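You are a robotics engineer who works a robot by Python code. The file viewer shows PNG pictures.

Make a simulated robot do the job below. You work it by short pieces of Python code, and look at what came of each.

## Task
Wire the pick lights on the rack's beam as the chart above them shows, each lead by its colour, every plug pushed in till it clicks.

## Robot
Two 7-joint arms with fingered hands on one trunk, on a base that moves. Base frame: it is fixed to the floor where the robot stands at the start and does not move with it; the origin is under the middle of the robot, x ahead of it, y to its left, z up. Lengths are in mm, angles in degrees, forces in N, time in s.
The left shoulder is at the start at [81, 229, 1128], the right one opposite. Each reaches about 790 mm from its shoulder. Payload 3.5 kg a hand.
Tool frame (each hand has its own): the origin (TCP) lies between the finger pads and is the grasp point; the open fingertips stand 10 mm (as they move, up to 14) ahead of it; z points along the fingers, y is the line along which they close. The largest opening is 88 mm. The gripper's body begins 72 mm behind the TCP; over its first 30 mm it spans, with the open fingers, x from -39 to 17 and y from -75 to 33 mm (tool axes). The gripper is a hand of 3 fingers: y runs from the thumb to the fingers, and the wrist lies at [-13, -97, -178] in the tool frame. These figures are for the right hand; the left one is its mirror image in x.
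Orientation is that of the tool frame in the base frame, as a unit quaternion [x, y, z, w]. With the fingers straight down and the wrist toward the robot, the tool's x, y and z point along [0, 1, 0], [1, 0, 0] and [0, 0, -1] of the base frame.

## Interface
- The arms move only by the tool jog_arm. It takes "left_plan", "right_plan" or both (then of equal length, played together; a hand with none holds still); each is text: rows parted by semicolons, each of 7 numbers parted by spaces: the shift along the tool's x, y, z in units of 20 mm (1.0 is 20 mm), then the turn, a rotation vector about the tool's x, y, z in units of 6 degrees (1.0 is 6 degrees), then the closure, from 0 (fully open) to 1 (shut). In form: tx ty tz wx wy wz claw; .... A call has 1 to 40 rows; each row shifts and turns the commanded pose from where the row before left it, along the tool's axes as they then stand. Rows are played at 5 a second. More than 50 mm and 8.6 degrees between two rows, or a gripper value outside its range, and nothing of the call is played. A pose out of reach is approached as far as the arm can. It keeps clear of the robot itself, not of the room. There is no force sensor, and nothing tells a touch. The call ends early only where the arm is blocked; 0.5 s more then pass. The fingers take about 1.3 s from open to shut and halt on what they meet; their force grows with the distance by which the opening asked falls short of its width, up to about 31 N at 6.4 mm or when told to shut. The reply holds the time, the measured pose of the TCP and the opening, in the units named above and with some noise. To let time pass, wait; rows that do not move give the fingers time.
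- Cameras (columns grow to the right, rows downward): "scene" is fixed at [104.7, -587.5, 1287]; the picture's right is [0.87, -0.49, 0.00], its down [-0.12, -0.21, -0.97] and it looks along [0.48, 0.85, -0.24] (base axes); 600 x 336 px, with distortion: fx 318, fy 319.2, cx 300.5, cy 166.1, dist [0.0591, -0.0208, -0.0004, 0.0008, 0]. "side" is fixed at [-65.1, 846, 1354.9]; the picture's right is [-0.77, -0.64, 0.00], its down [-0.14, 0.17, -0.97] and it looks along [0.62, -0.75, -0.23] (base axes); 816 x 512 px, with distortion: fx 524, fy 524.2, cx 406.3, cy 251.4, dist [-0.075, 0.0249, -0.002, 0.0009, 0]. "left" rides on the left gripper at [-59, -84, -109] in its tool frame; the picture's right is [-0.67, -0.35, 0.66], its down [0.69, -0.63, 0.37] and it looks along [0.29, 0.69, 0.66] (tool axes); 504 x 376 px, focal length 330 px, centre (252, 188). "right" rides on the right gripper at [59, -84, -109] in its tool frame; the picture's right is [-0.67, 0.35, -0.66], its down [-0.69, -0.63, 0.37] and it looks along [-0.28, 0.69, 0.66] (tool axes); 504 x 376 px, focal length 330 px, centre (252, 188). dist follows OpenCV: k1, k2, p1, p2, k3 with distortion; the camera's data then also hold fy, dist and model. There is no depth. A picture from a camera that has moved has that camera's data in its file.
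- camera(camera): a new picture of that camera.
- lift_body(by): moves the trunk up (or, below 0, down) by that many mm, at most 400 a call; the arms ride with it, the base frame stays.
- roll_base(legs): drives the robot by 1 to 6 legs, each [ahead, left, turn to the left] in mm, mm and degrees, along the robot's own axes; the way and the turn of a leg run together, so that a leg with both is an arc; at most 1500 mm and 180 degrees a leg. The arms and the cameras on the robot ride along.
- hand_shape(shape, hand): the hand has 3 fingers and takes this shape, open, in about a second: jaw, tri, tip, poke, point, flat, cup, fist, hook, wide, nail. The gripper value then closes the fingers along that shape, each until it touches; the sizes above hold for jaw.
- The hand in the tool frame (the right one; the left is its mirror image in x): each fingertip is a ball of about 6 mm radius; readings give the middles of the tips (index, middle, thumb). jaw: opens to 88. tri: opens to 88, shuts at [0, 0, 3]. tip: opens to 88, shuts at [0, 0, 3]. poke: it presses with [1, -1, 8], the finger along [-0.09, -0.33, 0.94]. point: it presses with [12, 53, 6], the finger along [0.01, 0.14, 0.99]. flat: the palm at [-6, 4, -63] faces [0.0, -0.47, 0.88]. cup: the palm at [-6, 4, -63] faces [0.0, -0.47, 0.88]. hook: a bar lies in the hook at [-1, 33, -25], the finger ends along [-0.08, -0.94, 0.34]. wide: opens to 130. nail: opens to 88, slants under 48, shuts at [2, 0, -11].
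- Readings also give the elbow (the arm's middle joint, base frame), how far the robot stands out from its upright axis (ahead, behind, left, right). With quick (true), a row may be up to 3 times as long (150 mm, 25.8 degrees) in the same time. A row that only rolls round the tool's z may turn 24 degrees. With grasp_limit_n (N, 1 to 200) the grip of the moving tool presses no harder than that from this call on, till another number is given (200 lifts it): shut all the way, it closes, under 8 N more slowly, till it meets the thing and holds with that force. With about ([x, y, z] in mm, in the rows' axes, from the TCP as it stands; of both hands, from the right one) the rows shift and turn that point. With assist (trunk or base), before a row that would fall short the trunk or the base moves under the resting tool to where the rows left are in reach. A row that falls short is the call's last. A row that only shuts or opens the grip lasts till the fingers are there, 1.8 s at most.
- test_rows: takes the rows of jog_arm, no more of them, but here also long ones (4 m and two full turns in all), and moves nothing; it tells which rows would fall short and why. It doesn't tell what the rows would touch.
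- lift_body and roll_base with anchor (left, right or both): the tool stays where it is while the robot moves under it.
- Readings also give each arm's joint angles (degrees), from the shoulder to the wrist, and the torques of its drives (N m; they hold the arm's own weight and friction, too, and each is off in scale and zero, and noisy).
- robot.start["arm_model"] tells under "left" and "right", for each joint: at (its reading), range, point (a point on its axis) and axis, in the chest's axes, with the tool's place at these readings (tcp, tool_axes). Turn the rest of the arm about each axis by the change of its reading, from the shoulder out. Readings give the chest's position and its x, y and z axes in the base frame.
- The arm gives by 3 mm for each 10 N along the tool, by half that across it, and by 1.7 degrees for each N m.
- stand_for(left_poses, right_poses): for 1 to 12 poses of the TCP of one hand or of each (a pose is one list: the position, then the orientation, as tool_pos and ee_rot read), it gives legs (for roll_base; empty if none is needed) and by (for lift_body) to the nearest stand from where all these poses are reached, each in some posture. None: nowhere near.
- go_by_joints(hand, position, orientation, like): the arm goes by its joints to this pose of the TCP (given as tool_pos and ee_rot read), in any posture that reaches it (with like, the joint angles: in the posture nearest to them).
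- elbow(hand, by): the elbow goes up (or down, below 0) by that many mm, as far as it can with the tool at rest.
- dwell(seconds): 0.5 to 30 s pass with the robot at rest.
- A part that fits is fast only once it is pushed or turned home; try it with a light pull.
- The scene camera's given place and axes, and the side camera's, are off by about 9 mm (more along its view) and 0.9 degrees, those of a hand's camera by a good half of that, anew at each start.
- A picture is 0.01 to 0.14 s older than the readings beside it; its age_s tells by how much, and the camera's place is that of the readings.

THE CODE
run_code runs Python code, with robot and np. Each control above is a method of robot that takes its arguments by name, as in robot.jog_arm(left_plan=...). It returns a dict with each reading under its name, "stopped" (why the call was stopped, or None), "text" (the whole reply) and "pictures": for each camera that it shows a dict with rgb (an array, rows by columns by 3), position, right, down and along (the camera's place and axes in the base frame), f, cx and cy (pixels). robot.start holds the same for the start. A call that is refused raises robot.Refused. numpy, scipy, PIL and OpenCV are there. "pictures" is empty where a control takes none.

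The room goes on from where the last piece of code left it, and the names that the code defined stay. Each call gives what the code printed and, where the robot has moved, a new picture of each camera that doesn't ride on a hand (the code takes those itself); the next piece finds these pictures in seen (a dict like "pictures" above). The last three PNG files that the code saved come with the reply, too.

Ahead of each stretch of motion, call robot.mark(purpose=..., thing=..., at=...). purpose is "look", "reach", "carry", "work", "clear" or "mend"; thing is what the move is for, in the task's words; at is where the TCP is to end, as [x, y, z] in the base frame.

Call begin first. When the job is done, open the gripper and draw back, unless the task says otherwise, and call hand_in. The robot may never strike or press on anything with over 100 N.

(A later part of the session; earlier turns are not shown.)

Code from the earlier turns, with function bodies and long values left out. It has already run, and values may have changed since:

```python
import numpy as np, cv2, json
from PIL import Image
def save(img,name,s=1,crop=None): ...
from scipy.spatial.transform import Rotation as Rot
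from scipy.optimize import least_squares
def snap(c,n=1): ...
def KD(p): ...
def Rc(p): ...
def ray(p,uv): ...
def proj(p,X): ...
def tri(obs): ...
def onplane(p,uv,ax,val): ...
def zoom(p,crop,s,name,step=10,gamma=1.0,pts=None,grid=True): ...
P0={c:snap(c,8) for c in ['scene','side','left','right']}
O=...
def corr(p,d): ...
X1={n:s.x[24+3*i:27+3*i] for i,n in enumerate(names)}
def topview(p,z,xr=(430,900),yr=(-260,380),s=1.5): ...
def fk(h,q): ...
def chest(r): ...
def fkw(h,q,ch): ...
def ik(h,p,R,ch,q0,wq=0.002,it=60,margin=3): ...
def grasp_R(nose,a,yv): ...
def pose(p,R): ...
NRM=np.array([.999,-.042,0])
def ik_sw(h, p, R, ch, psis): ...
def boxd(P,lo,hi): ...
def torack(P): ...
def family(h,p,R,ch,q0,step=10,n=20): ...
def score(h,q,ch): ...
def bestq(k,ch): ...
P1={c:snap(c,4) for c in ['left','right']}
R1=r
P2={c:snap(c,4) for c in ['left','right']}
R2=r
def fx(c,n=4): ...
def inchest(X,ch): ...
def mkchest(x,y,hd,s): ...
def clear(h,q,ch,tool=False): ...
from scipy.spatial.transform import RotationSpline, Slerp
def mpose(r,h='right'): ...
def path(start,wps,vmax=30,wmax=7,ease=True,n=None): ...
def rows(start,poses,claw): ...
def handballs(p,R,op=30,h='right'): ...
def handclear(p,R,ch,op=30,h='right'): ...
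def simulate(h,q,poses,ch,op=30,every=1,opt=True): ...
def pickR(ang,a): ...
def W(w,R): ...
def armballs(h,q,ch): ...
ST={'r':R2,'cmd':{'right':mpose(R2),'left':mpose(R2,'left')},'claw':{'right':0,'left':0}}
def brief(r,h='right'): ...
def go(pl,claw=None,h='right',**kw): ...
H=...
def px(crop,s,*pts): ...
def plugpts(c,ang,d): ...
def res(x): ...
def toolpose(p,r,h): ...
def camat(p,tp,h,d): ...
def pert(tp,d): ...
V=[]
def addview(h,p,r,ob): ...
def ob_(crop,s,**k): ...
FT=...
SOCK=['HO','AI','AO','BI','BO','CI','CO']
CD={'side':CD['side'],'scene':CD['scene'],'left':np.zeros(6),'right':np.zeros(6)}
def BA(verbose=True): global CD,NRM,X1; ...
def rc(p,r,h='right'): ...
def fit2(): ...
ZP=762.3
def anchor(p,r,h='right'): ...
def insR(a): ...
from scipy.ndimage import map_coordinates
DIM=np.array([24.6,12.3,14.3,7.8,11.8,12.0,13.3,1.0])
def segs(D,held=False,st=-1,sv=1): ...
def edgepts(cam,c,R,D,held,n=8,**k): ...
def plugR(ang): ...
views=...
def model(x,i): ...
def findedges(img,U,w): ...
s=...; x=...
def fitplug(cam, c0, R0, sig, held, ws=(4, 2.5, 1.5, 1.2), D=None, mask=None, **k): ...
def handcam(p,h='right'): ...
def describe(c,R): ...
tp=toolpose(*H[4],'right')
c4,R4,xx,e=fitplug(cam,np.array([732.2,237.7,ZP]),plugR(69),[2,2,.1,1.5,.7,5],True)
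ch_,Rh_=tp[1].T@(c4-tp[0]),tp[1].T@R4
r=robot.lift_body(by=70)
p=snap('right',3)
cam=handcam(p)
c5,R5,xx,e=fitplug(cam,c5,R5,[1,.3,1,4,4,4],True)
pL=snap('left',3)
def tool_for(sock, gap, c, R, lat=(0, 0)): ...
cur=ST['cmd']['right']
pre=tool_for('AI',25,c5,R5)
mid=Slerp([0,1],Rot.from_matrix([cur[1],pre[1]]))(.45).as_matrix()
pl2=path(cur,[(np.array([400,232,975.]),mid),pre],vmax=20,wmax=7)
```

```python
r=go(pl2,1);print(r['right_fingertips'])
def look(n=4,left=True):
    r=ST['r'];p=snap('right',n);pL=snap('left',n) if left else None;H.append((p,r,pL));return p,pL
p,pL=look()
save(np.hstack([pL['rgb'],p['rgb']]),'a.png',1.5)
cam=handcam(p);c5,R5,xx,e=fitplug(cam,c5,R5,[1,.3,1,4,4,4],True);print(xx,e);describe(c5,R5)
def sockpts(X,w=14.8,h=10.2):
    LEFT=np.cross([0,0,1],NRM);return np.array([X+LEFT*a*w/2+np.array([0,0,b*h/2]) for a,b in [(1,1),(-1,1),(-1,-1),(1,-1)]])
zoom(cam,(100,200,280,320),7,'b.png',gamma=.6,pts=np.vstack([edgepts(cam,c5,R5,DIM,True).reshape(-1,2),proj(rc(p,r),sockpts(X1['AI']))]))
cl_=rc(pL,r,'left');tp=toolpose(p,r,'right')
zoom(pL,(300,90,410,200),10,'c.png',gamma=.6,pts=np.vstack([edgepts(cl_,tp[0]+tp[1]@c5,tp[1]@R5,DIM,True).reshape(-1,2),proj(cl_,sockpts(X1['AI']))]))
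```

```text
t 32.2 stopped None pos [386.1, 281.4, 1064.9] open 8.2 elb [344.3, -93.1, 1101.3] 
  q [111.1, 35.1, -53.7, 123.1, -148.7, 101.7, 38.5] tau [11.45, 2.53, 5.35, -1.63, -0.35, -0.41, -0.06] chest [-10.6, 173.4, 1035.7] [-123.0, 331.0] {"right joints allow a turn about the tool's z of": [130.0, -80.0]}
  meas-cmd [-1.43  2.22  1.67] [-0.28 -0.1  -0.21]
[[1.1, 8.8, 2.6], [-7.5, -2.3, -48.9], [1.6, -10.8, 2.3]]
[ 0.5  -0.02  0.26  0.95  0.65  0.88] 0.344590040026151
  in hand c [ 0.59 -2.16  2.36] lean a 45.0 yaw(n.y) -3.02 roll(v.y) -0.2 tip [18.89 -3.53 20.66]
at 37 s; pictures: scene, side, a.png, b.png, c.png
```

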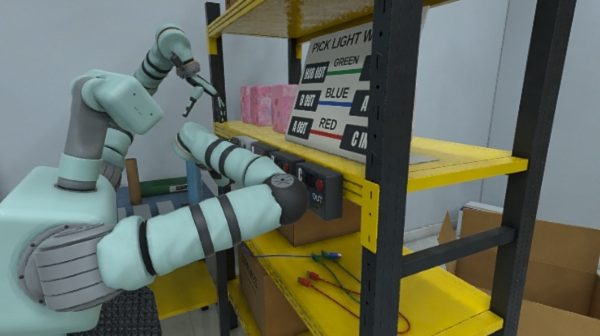

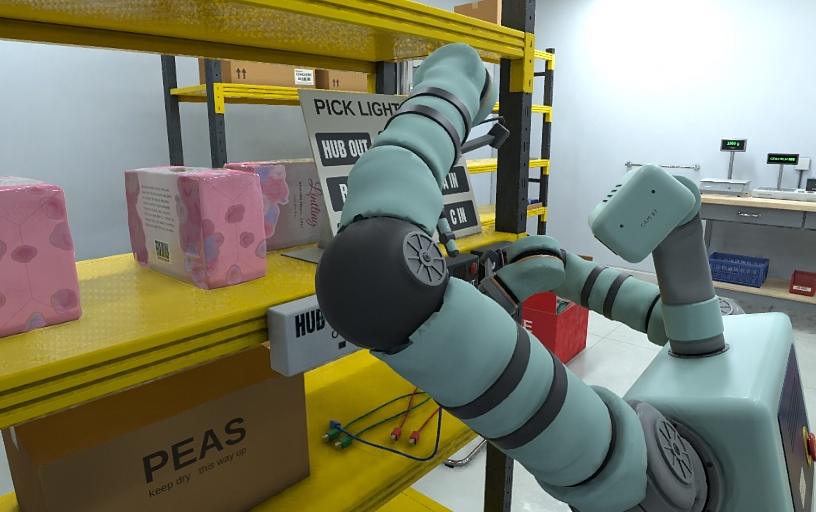

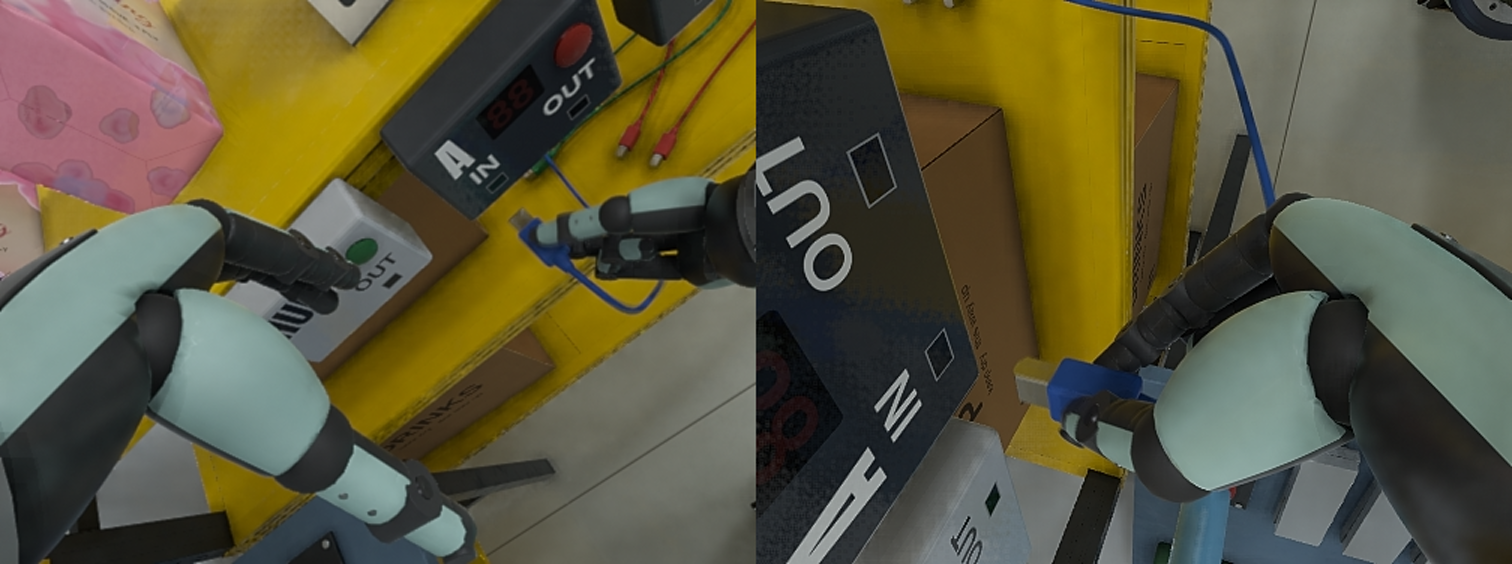

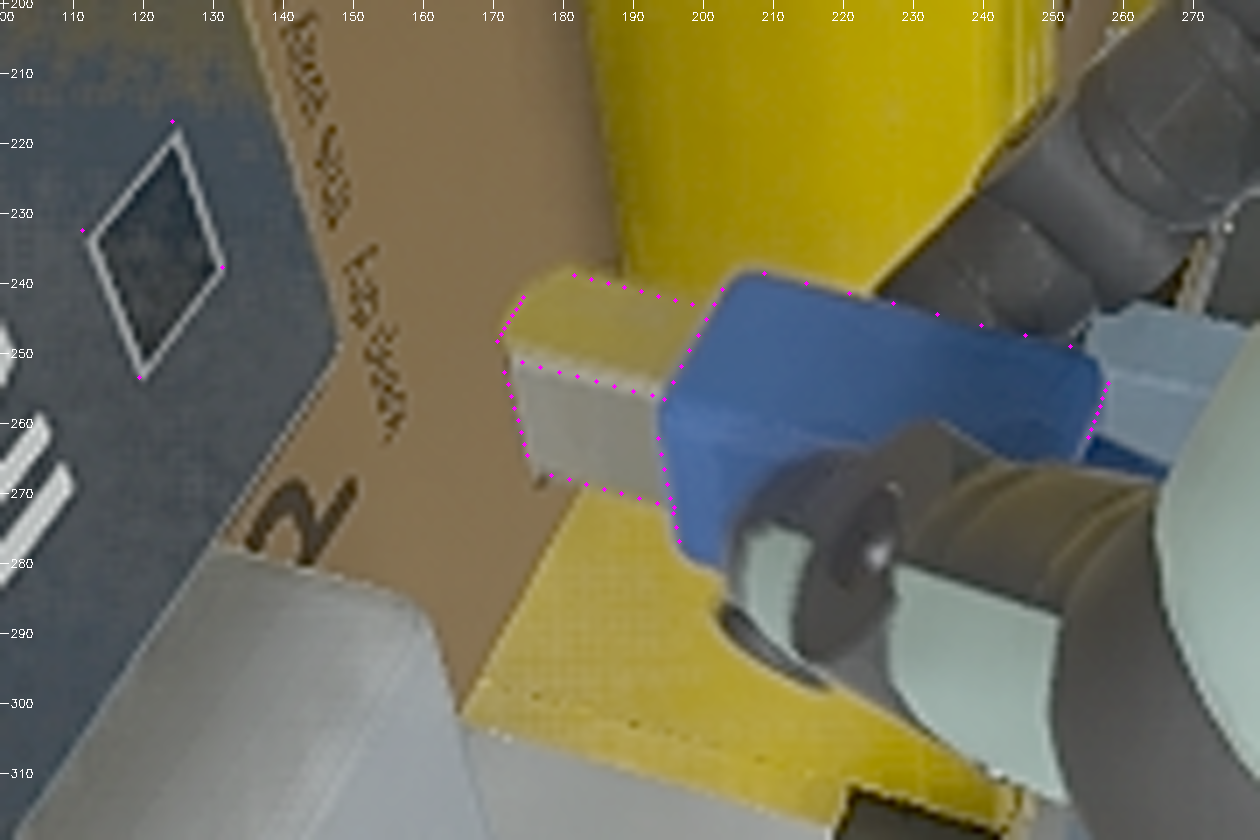

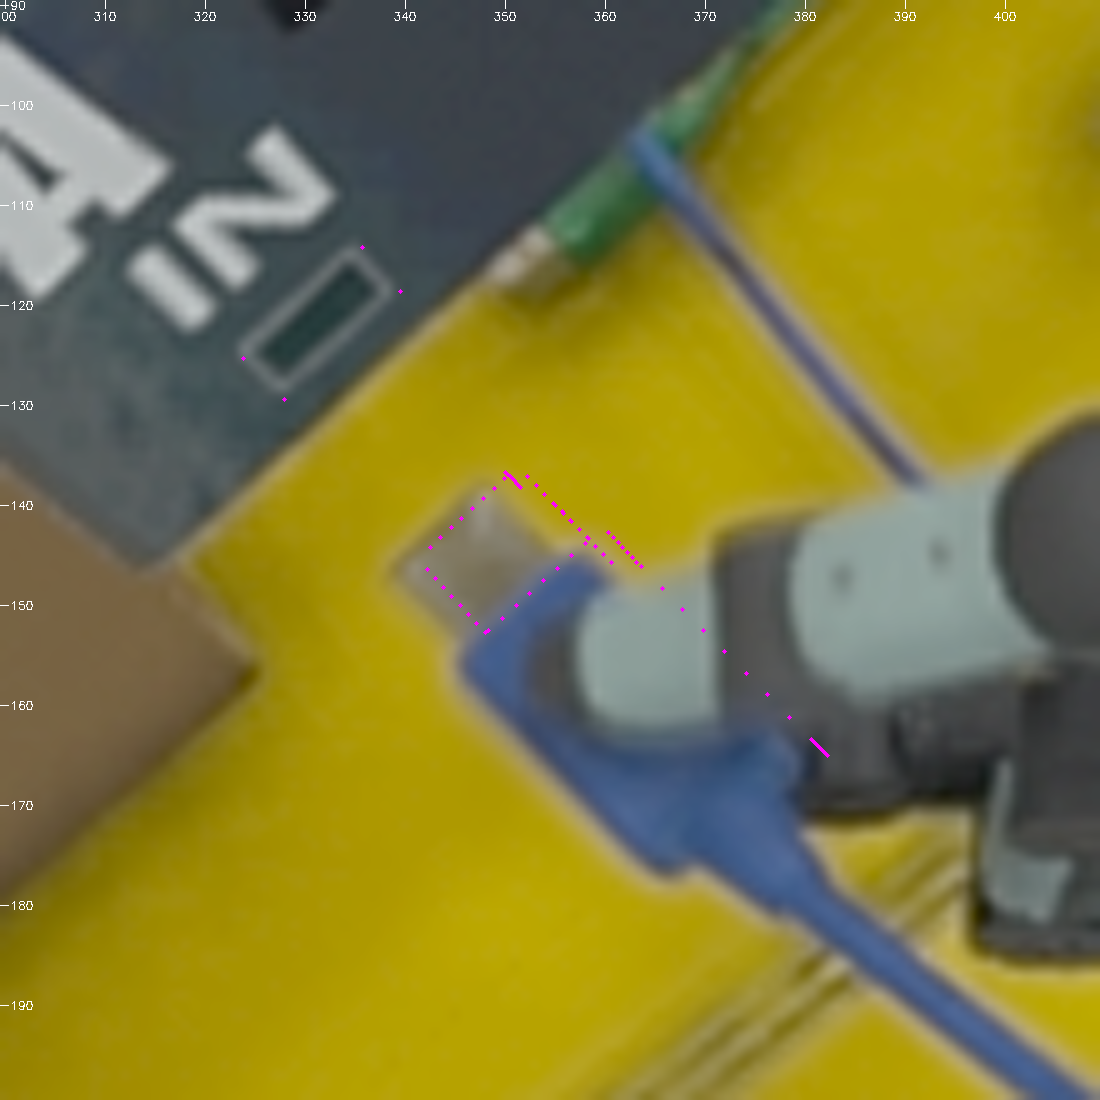

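```python
def ridge(img,U,w,dark=False):
    d=U[:,-1]-U[:,0];d/=np.linalg.norm(d,axis=1)[:,None];N=np.stack([-d[:,1],d[:,0]],1)[:,None,:].repeat(U.shape[1],1);Tn=d[:,None,:]
    o=np.arange(-w-1.25,w+1.26,.125);im=cv2.cvtColor(np.ascontiguousarray(img),cv2.COLOR_RGB2GRAY).astype(float)
    prof=0
    for tt in (-.7,0,.7):
        Q=U[:,:,None,:]+N[:,:,None,:]*o[None,None,:,None]+Tn[:,:,None,:]*tt
        prof=prof+map_coordinates(im,[Q[...,1],Q[...,0]],order=3)/3
    oo=o[10:-10]
    g=np.maximum(prof[:,:,10:-10]-np.maximum(prof[:,:,20:],prof[:,:,:-20])*.5-(prof[:,:,20:]+prof[:,:,:-20])*.25,0)
    g=g*np.exp(-(oo/(2*w))**2);wt=np.maximum(g-.6*g.max(-1,keepdims=True),0);k=g.argmax(-1)
    wt=wt*(abs(oo[None,None]-oo[k][...,None])<1);off=(wt*oo).sum(-1)/(wt.sum(-1)+1e-9)
    return U+N*off[...,None],N,np.minimum(1,g.max(-1)/12)
FR=np.array([14.0,9.6])
def framepts(cam,X,fr=None,n=6):
    fr=FR if fr is None else fr
    C=sockpts(X,*fr);t=np.linspace(.17,.83,n)[None,:,None];Pp=C[:,None]*(1-t)+np.roll(C,-1,0)[:,None]*t
    return proj(cam,Pp.reshape(-1,3)).reshape(4,n,2)
def fitframe(cam,X,free=False,ws=(3,2,1.2),fn=ridge):
    LEFT=np.cross([0,0,1],NRM)
    f=lambda x:framepts(cam,X+LEFT*x[0]+[0,0,x[1]],FR+x[2:])
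    x=np.zeros(4)
    for w in ws:
        E=fn(cam['rgb'],f(x),w)
        s=least_squares(lambda x:np.r_[(((f(x)-E[0])*E[1]).sum(-1)*E[2]).ravel(),x[2:]*(.01 if free else 1.5),x[:2]*.01],x,loss='soft_l1',f_scale=.3);x=s.x
    return proj(cam,X+LEFT*x[0]+[0,0,x[1]])[0],x,np.std(s.fun[:-4])
cR=rc(p,r);cL=rc(pL,r,'left');c2=rc(P2['right'],R2);c2l=rc(P2['left'],R2,'left');c1r=rc(P1['right'],R1)
for nm,cam,ks in [('R',cR,['AI','AO']),('L',cL,['AI','AO']),('P2r',c2,['AI','AO','BI']),('P2l',c2l,['AI','AO']),('P1r',c1r,['AI','AO','BI'])]:
    for k in ks:print(nm,k,*fitframe(cam,X1[k],True))
zoom(cR,(40,70,200,376),4,'a.png',gamma=.6,step=20,pts=np.vstack([framepts(cR,X1[k]).reshape(-1,2) for k in ['AI','AO','HO']]))
zoom(cL,(230,50,410,210),6,'b.png',gamma=.6,step=20,pts=np.vstack([framepts(cL,X1[k]).reshape(-1,2) for k in ['AI','AO','HO']]))
```

```text
R AI [122.36 236.04] [ 0.75 -0.16 -0.35  0.25] 0.03477851529229596
R AO [ 77.89 113.39] [ 0.47 -0.23 -0.28  0.28] 0.016597955629054095
L AI [331.15 121.64] [ 0.18  1.17 -0.52  0.35] 0.05519242503257383
L AO [385.38  71.16] [ 0.08  1.44 -0.42  0.47] 0.05010410298045096
P2r AI [110.6   39.09] [ 0.25 -1.08 -0.36  0.29] 0.020751536433887035
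P2r AO [165.29  98.43] [ 0.02 -1.09 -0.41  0.29] 0.015684959558241455
P2r BI [230.06 168.8 ] [-0.15 -1.28 -0.3   0.32] 0.03316576995985189
P2l AI [297.54  86.07] [-0.77 -0.03 -0.41  0.16] 0.015059181074013973
P2l AO [360.25  22.32] [-0.95  0.09 -0.42  0.24] 0.020818397184246766
P1r AI [ 72.24 119.79] [-0.86  0.39 -0.57  0.61] 0.03174817928801587
P1r AO [113.51 159.76] [-0.9   0.46 -0.55  0.35] 0.030133936114693633
P1r BI [164.   208.91] [-0.84  0.04 -0.52  0.48] 0.04241766226615696
at 37 s; pictures: a.png, b.png
```

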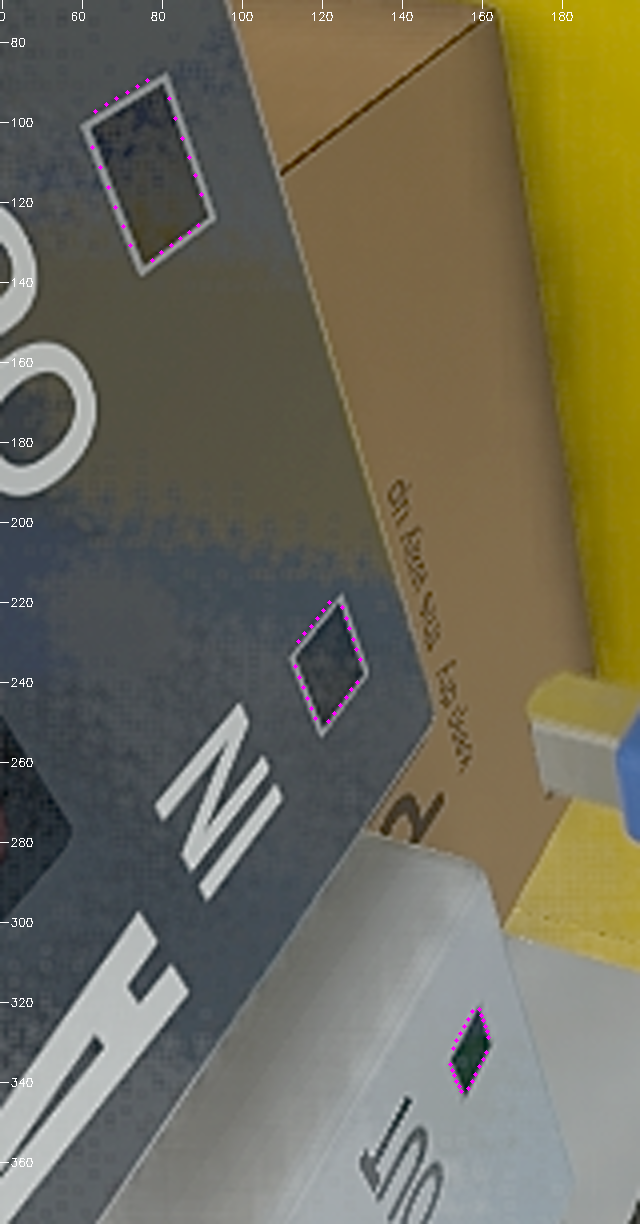

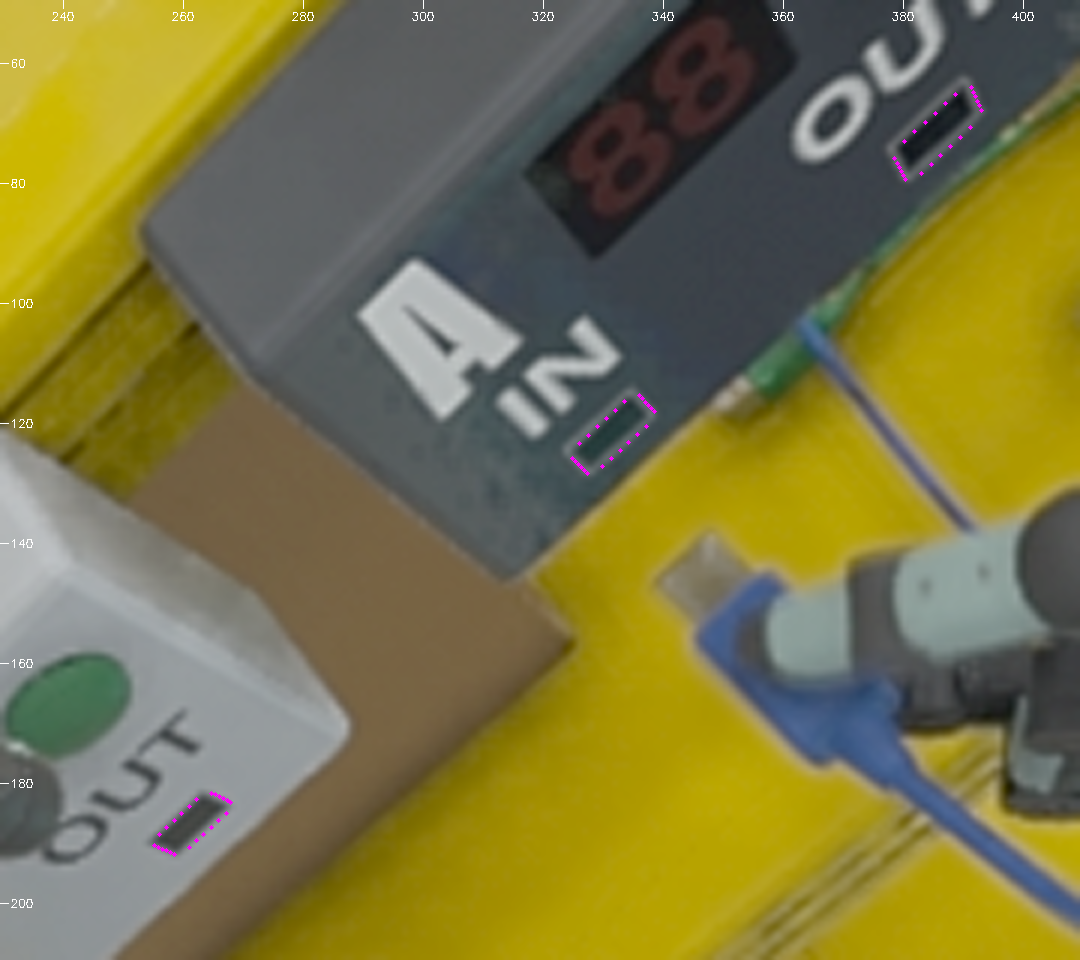

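```python
FR=np.array([13.65,9.9]);FRH=np.array([13.0,9.2])
def fitsock(cam,k,ws=(3,2,1.2)):
    global FR
    if k!='HO':return fitframe(cam,X1[k],ws=ws)
    F=FR;FR=FRH
    try:return fitframe(cam,X1[k],True,ws=ws,fn=findedges)
    finally:FR=F
def addsock(v,ks):
    cam=camat(v['p'],pert(v['tp'],v.get('d',np.zeros(6))),v['h'],CD[v['h']]);v.setdefault('sg',{})
    for k in ks:
        uv,x,e=fitsock(cam,k);print(v['h'],k,uv,x,round(e,3))
        if e<.12 or (k=='HO' and e<.25):v['ob'][k]=tuple(uv);v['sg'][k]=.12 if k!='HO' else .2
addview('right',p,r,{});addsock(V[-1],['AI','AO','HO'])
addview('left',pL,r,{});addsock(V[-1],['AI','AO','HO'])
addview('left',P2['left'],R2,{});addsock(V[-1],['AI','AO'])
addview('left',P1['left'],R1,{});addsock(V[-1],['HO','AI','AO','BI'])
addsock(V[0],['BO','CI','CO']);addsock(V[1],['AI','AO','BI','BO','CI']);addsock(V[2],['AI','AO','BI','BO','CI']);addsock(V[3],['AI','AO','BI'])
def BA(verbose=True):
    global X1,CD,NRM
    names=sorted({n for v in V for n in v['ob']}|set(O['side'])|set(O['scene']))
    cams=['side','scene','left','right'];nv=len(V)
    sg_={'side':[5,5,8,.55,.55,.55],'scene':[5,5,8,.55,.55,.55],'left':[3.5,3.5,5,.35,.35,.35],'right':[3.5,3.5,5,.35,.35,.35]}
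    SG=[np.array([[v.get('sg',{}).get(n,.45)] for n in v['ob']]) for v in V]
    def res(x):
        r=[];X={n:x[24+6*nv+3*i:24+6*nv+3*i+3] for i,n in enumerate(names)};D={c:x[6*i:6*i+6] for i,c in enumerate(cams)}
        for c in cams:r.append(D[c]/sg_[c])
        for c in ['side','scene']:
            r.append((proj(corr(P0[c],D[c]),[X[n] for n in O[c]])-np.array(list(O[c].values()))).ravel()/.5)
        for i,v in enumerate(V):
            d=x[24+6*i:30+6*i];r.append(d/[.8,.8,.8,.1,.1,.1])
            r.append(((proj(camat(v['p'],pert(v['tp'],d),v['h'],D[v['h']]),[X[n] for n in v['ob']])-np.array(list(v['ob'].values())))/SG[i]).ravel())
        q=camat(V[0]['p'],(np.zeros(3),np.eye(3)),'right',D['right'])
        r.append((proj(q,[f[0] for f in FT])-np.array([f[1] for f in FT])).ravel()/1.0)
        Sx=np.array([X[n] for n in SOCK]);r.append((Sx[:,2]-Sx[:,2].mean())/.1)
        k=np.polyfit(Sx[:,1],Sx[:,0],1);r.append((Sx[:,0]-np.polyval(k,Sx[:,1]))/.1)
        y=Sx[:,1];r.append(np.array([y[1]-y[2]-y[3]+y[4],y[3]-y[4]-y[5]+y[6]])/.1)
        Z=np.array([X[n][2] for n in ['r1','r2','g1','g2','b1','b2']]);r.append((Z-Z.mean())/.5)
        return np.concatenate(r)
    x0=np.concatenate([CD[c] for c in cams]+[v.get('d',np.zeros(6)) for v in V]+[X1[n] for n in names])
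    s=least_squares(res,x0,loss='soft_l1',f_scale=2,max_nfev=15)
    CD={c:s.x[6*i:6*i+6] for i,c in enumerate(cams)}
    for i,v in enumerate(V):v['d']=s.x[24+6*i:30+6*i]
    for i,n in enumerate(names):X1[n]=s.x[24+6*nv+3*i:24+6*nv+3*i+3]
    Sx=np.array([X1[n] for n in SOCK]);k=np.polyfit(Sx[:,1],Sx[:,0],1);NRM=np.array([1,-k[0],0]);NRM/=np.linalg.norm(NRM)
    if verbose:
        print(s.cost,len(s.fun),len(s.x),CD,np.degrees(k[0]));print({n:X1[n].round(1).tolist() for n in names});print([v['d'].round(2).tolist() for v in V])
        print(proj(camat(V[0]['p'],(np.zeros(3),np.eye(3)),'right',CD['right']),[f[0] for f in FT])-np.array([f[1] for f in FT]))
BA()
```

```text
right AI [122.36 236.04] [ 0.75 -0.16  0.   -0.04] 0.035
right AO [ 77.89 113.39] [ 0.47 -0.23  0.06 -0.02] 0.018
right HO [157.48 332.63] [ 0.97 -0.16 -0.09 -0.14] 0.031
left AI [331.15 121.64] [ 0.18  1.17 -0.1   0.01] 0.061
left AO [385.38  71.15] [ 0.08  1.45 -0.04  0.05] 0.054
left HO [261.04 186.82] [ 0.29  0.81  0.31 -0.39] 0.05
left AI [297.54  86.07] [-0.77 -0.03 -0.04 -0.07] 0.019
left AO [360.25  22.32] [-0.95  0.09 -0.05 -0.03] 0.023
left HO [310.22 193.49] [-0.12 -0.49  0.17 -0.61] 0.044
left AI [359.82 149.86] [-0.65 -0.21 -0.03  0.08] 0.086
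left AO [396.31 117.77] [-0.72 -0.05 -0.12  0.03] 0.118
left BI [450.95  69.82] [-0.77 -0.11 -0.04  0.07] 0.094
right BO [ 49.03 186.24] [ 0.05  0.49 -0.19  0.04] 0.082
right CI [111.92 241.89] [-0.    0.37 -0.08  0.03] 0.064
right CO [154.12 279.27] [-0.44  0.23 -0.11  0.05] 0.105
left AI [296.32 263.06] [ 0.27 -0.65  0.02  0.07] 0.118
left AO [330.29 235.81] [-0.26 -0.45 -0.02  0.05] 0.11
left BI [380.79 195.23] [-0.27 -0.19 -0.06  0.04] 0.098
left BO [422.88 161.45] [-0.09  0.11 -0.06  0.06] 0.097
left CI [486.06 110.52] [-0.01  0.75  0.    0.06] 0.112
right AI [ 72.24 119.79] [-0.14 -0.22 -0.1   0.09] 0.059
right AO [113.51 159.76] [-0.31 -0.15 -0.09  0.02] 0.039
right BI [164.   208.91] [-0.39 -0.56 -0.06  0.04] 0.054
right BO [198.35 242.27] [-0.05 -0.59  0.01  0.03] 0.06
right CI [241.05 283.46] [-0.55 -0.25  0.04 -0.12] 0.153
right AI [110.6   39.09] [-0.15 -0.04 -0.02 -0.02] 0.021
right AO [165.29  98.43] [-0.23 -0.02 -0.06 -0.02] 0.017
right BI [230.06 168.8 ] [-0.19 -0.18  0.01 -0.  ] 0.033
43.57441233733536 300 141 {'side': array([-4.12, -1.  , -0.39, -0.22, -0.24, -0.4 ]), 'scene': array([-0.92, -0.86, 13.25, -0.54, -0.17, -0.04]), 'left': array([  4.35,  -1.64, -12.6 ,  -0.13,   0.09,   0.12]), 'right': array([ 4.15, -2.98,  0.56, -0.69, -0.53, -0.01])} 2.392682457939399
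{'AI': [440.1, 278.8, 1065.5], 'AO': [437.4, 214.8, 1065.4], 'Ab': [436.5, 204.9, 1113.7], 'BI': [433.8, 128.8, 1065.4], 'BO': [431.1, 64.8, 1065.4], 'Bb': [430.4, 54.8, 1113.5], 'CI': [427.6, -21.2, 1065.4], 'CO': [424.9, -85.2, 1065.4], 'Cb': [423.9, -95.3, 1114.4], 'HO': [444.1, 374.7, 1065.4], 'Hb': [443.3, 364.9, 1114.2], 'b1': [733.9, 237.5, 761.5], 'b2': [769.8, 221.2, 761.6], 'box': [596.1, 326.8, 752.9], 'box2': [894.2, 309.2, 752.1], 'g1': [614.4, 216.4, 761.6], 'g2': [654.6, 215.2, 761.6], 'r1': [517.3, 117.3, 761.6], 'r2': [554.5, 131.8, 761.8]}
[[0.02, 0.37, -0.47, 0.0, -0.03, -0.01], [0.01, -0.56, -0.07, 0.01, -0.01, -0.01], [-0.15, 0.33, 0.16, 0.03, 0.02, 0.03], [0.35, -0.28, 0.69, 0.01, -0.02, 0.01], [-0.01, -0.41, -0.61, -0.03, -0.0, -0.03], [-0.17, 0.21, 0.1, 0.0, -0.0, 0.02], [0.03, -0.13, 0.02, 0.0, -0.0, 0.01], [-0.26, -0.39, -0.35, 0.0, 0.02, -0.02], [0.01, 0.47, 0.26, -0.0, -0.01, 0.02], [0.06, 0.21, 0.25, -0.01, -0.02, 0.03]]
[[-0.05  0.58]
 [ 0.23  0.14]
 [ 1.   -0.17]
 [-1.22 -0.51]]
at 37 s; pictures: none, as the robot has not moved
```

```python
def segsL(D,camv):
    L,T,Hh,a,b,l1,l2,c=D;L/=2;T/=2;Hh/=2;a/=2;b/=2
    tl=a if camv<-b else -a;TL=T if camv<-Hh else -T
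    tr=a if camv>b else -a
    return np.array([((L+3,tr,b),(L+l1-1.5,tr,b)),((L+3.5,tl,-b),(L+l1-1.5,tl,-b)),((L+l2,-a+c,b-2.5),(L+l2,-a+c,-b+2.5)),((L-3,TL,-Hh),(-L+3,TL,-Hh)),((L,-T,b-1.5),(L,-T,-b+1.5))])
def segpts(cam,S,c,R,n=6):
    t=np.linspace(0,1,n)[None,:,None];Pp=S[:,:1]*(1-t)+S[:,1:]*t
    return proj(cam,Pp.reshape(-1,3)@R.T+c).reshape(len(S),n,2)
def align(sock,ks_r,ks_l,c0,R0,idx=-1,ymid=None,maskR=None,maskL=None,show=True,ysig=.5,shift=1.5):
    global FR
    p,r,pL=H[idx];tpR=toolpose(p,r,'right');useL=pL is not None and len(ks_l)>0
    if useL:tpL=toolpose(pL,r,'left')
    ft=np.array(r['right_fingertips']);ym=(ft[0,1]+ft[2,1])/2 if ymid is None else ymid
    def unpack(x):
        t=pert(tpR,x[:6]);cR=camat(p,t,'right',CD['right']);cL=camat(pL,pert(tpL,x[6:12]),'left',CD['left']) if useL else None
        c=c0+R0@x[12:15];R=R0@Rot.from_rotvec(np.radians(x[15:18])).as_matrix()
        return t,cR,cL,c,R,t[0]+t[1]@c,t[1]@R
    x=np.zeros(18);t,cR,cL,c,R,cw,Rw=unpack(x)
    if useL:SL=segsL(DIM,(Rw.T@(cL['position']-cw))[2])
    def items(x):
        t,cR,cL,c,R,cw,Rw=unpack(x);it=[]
        for cam,ks in [(cR,ks_r),(cL,ks_l if useL else [])]:
            for k in ks: it.append((cam,framepts(cam,X1[k],FRH if k=='HO' else FR),findedges if k=='HO' else ridge,.3 if k!='HO' else .5,1))
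        it.append((cR,edgepts(cR,cw,Rw,DIM,True),findedges,.7,1 if maskR is None else np.array(maskR)[:,None]))
        if useL:it.append((cL,segpts(cL,SL,cw,Rw),findedges,.6,1 if maskL is None else np.array(maskL)[:,None]))
        return it
    pri=np.r_[.8,.8,.8,.1,.1,.1,.8,.8,.8,.1,.1,.1,shift,shift,shift,4,4,4]
    for w in (3,2,1.5,1.2):
        E=[it[2](it[0]['rgb'],it[1],w) for it in items(x)]
        def res(x):
            return np.concatenate([(((it[1]-e[0])*e[1]).sum(-1)*e[2]*it[4]).ravel()/it[3] for it,e in zip(items(x),E)]+[x/pri,[(unpack(x)[3][1]-ym)/ysig]])
        s=least_squares(res,x,loss='soft_l1',f_scale=.8);x=s.x
    t,cR,cL,c,R,cw,Rw=unpack(x);describe(c,R)
    LEFT=np.cross([0,0,1],NRM);d=cw+Rw[:,0]*(DIM[0]/2+DIM[6])-X1[sock]
    print('  tip to socket: gap %.2f left %.2f up %.2f | nose left %.2f up %.2f deg, roll %.2f'%(-d@NRM,d@LEFT,d[2],np.degrees(Rw[:,0]@LEFT),np.degrees(Rw[2,0]),np.degrees(Rw[2,2])),'dx',x[:3],x[6:9],'rms',np.std(s.fun).round(2))
    if show:
        its=items(x);out=[]
        for cam,half,sc in [(cR,80,5)]+([(cL,40,10)] if useL else []):
            u=proj(cam,(cw+X1[sock])/2)[0].round().astype(int);u=np.clip(u,[half,half],[504-half,376-half])
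            out.append(zoom(cam,(u[0]-half,u[1]-half,u[0]+half,u[1]+half),sc,None,step=20,gamma=.6,pts=np.vstack([it[1].reshape(-1,2) for it in its if it[0] is cam or np.allclose(it[0]['position'],cam['position'])])))
        Image.fromarray(np.hstack(out)).save('a.png')
    return t,c,R
t,c6,R6=align('AI',['AI','AO','HO'],['AI','AO','HO'],c5,R5,ysig=5,show=False)
t,c6,R6=align('AI',['AI','AO','HO'],[],c5,R5,show=False)
t,c6,R6=align('AI',['AI','AO','HO'],['AI','AO','HO'],c5,R5)
```

```text
in hand c [-0.5  -0.51  5.19] lean a 44.33 yaw(n.y) -3.78 roll(v.y) 0.15 tip [18.01 -2.22 23.26]
  tip to socket: gap 25.85 left 4.08 up -1.18 | nose left 0.09 up 0.06 deg, roll 0.94 dx [ 0.06 -0.1  -0.  ] [-0.18 -0.51 -0.4 ] rms 0.39
  in hand c [ 0.53 -2.01  2.73] lean a 44.46 yaw(n.y) -3.42 roll(v.y) -0.35 tip [19.   -3.55 20.85]
  tip to socket: gap 26.76 left 1.66 up 0.29 | nose left 0.21 up -0.32 deg, roll 1.44 dx [ 0.04 -0.13  0.04] [ 0. -0. -0.] rms 0.38
  in hand c [-0.48 -0.6   5.13] lean a 44.39 yaw(n.y) -3.58 roll(v.y) 0.14 tip [18.   -2.22 23.23]
  tip to socket: gap 25.87 left 4.07 up -1.19 | nose left 0.16 up -0.13 deg, roll 0.95 dx [ 0.07 -0.1  -0.01] [-0.18 -0.53 -0.41] rms 0.39
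at 37 s; pictures: a.png
```

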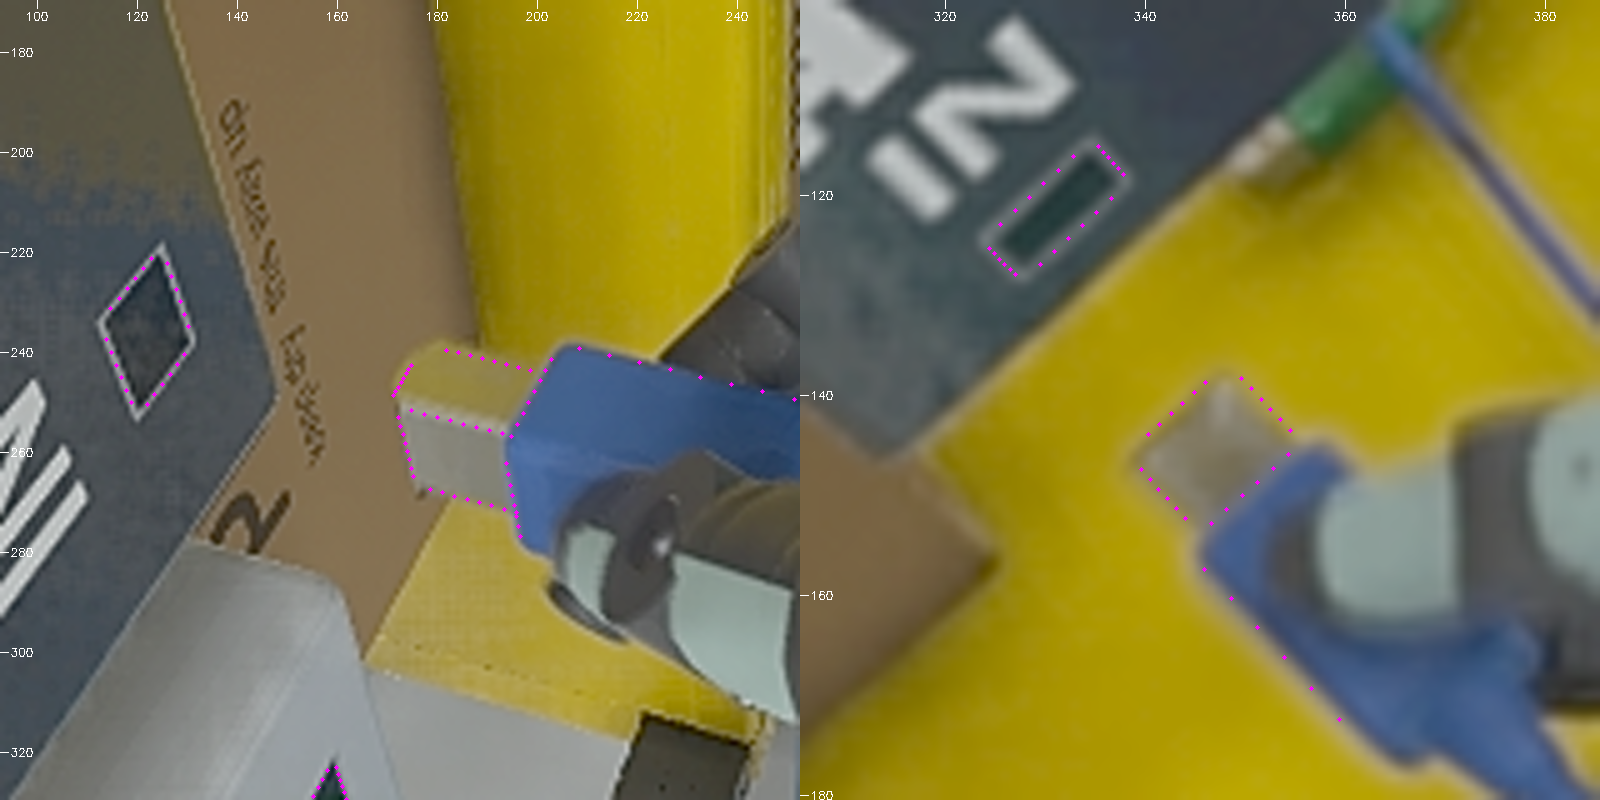

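```python
DIM=DIM*1.018
t,c6,R6=align('AI',['AI','AO','HO'],['AI','AO','HO'],c6,R6,show=False)
ST['cmd']['right']=t
pl=path(t,[tool_for('AI',4,c6,R6)],vmax=9)
r=go(pl,1);p,pL=look()
t,c6,R6=align('AI',['AI','AO','HO'],['AI','AO','HO'],c6,R6)
```

```text
in hand c [-0.59 -0.62  4.87] lean a 45.28 yaw(n.y) -2.89 roll(v.y) 0.12 tip [17.95 -1.95 23.6 ]
  tip to socket: gap 25.71 left 4.32 up -1.43 | nose left 1.01 up -0.84 deg, roll 0.93 dx [ 0.03 -0.13  0.03] [-0.17 -0.46 -0.38] rms 0.33
t 42.1 stopped None pos [407.5, 276.7, 1065.0] open 0.2 elb [347.1, -101.3, 1094.2] 
  q [109.4, 36.4, -53.8, 121.6, -149.8, 99.4, 37.5] tau [12.3, 3.13, 5.29, -1.04, -0.37, -0.29, -0.02] chest [-10.5, 173.4, 1035.7] [-123.0, 331.0] {"right joints allow a turn about the tool's z of": [130.0, -80.0]}
  meas-cmd [1.01 0.39 0.  ] [ 0.18 -0.06 -0.32]
  in hand c [-0.46 -1.16  3.4 ] lean a 41.71 yaw(n.y) -5.8 roll(v.y) 0.78 tip [19.14 -3.83 20.87]
  tip to socket: gap 5.42 left -3.26 up 1.80 | nose left -3.72 up 2.99 deg, roll -0.68 dx [-0.63 -0.11  0.21] [-0.4  -0.4  -0.34] rms 0.4
at 47 s; pictures: scene, side, a.png
```

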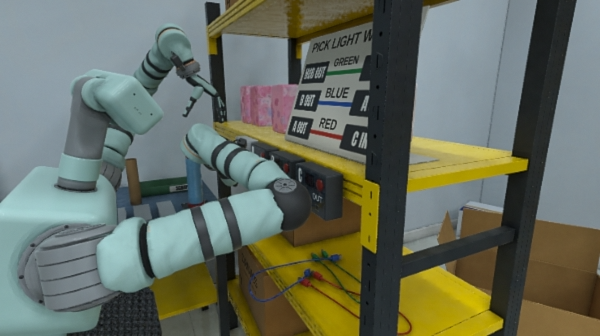

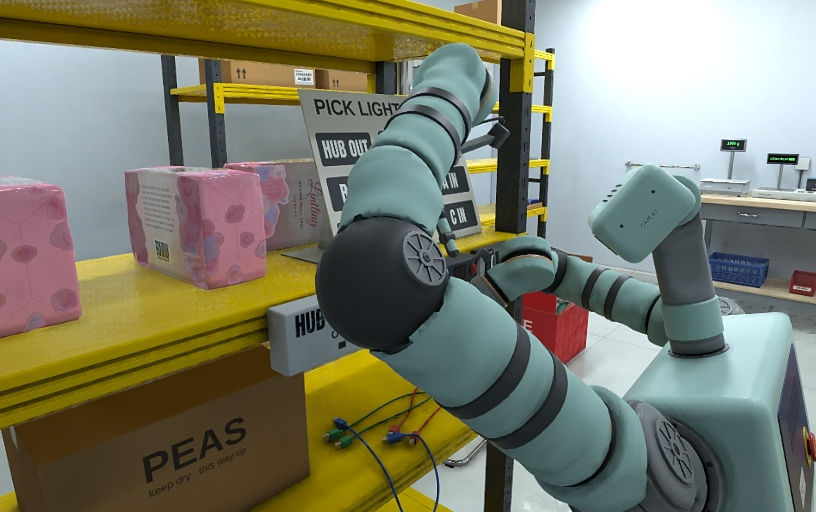

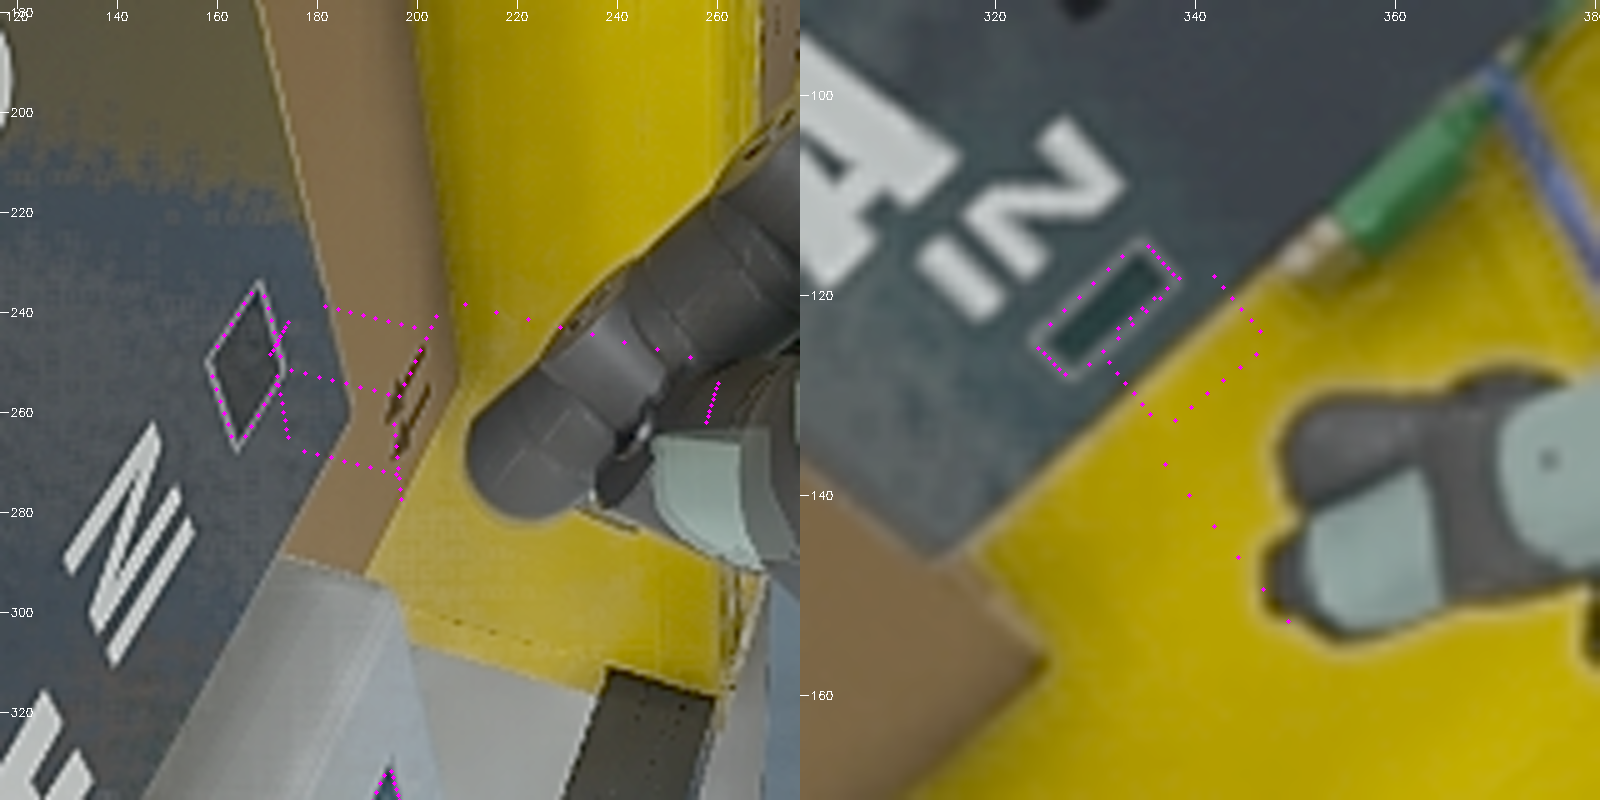

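```python
print(r['text'])
S3,Sc3=fx('side',6),fx('scene',6)
zoom(S3,(300,380,480,512),7,'a.png',gamma=.7)
zoom(Sc3,(235,235,365,336),9,'b.png',gamma=.7)
p,pL=look()
save(np.hstack([pL['rgb'],p['rgb']]),'c.png',1.5)
```

```text
time: 42.1
left_tool_pos: [324.7, 352.4, 1211.4]
left_ee_rot: [0.704, 0.703, -0.075, -0.068]
left_opening: 87.6
left_shape: jaw
left_fingertips: [[-4.7, 50.1, 2.8], [8.7, 49.3, 2.2], [0.0, -50.4, 1.1]]
left_joint angles: [158.0, 78.2, -81.8, 102.6, -111.1, 134.2, -167.6]
left_joint torques: [7.04, -2.28, 3.42, -3.74, -0.21, -0.23, -0.03]
left_elbow: [165.5, 592.9, 1259.6]
right_tool_pos: [407.5, 276.7, 1065.0]
right_ee_rot: [0.652, -0.304, 0.271, -0.64]
right_opening: 0.2
right_shape: tip
right_fingertips: [[6.0, -19.1, -7.6], [-7.6, 0.0, -42.6], [-3.5, 12.9, -4.5]]
right_joint angles: [109.4, 36.4, -53.8, 121.6, -149.8, 99.4, 37.5]
right_joint torques: [12.3, 3.13, 5.29, -1.04, -0.37, -0.29, -0.02]
right_elbow: [347.1, -101.3, 1094.2]
right joints allow a turn about the tool's z of: [130.0, -80.0]
trunk travel left (down, up): [-123.0, 331.0]
robot x, y, heading: [-72.1, 174.1, -0.1]
stands out: [487.0, 248.0, 485.0, 341.0]
chest position: [-10.5, 173.4, 1035.7]
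chest axes: [[0.9576, -0.0018, -0.2881], [0.0016, 1.0, -0.0008], [0.2881, 0.0003, 0.9576]]
at 62 s; pictures: a.png, b.png, c.png
```

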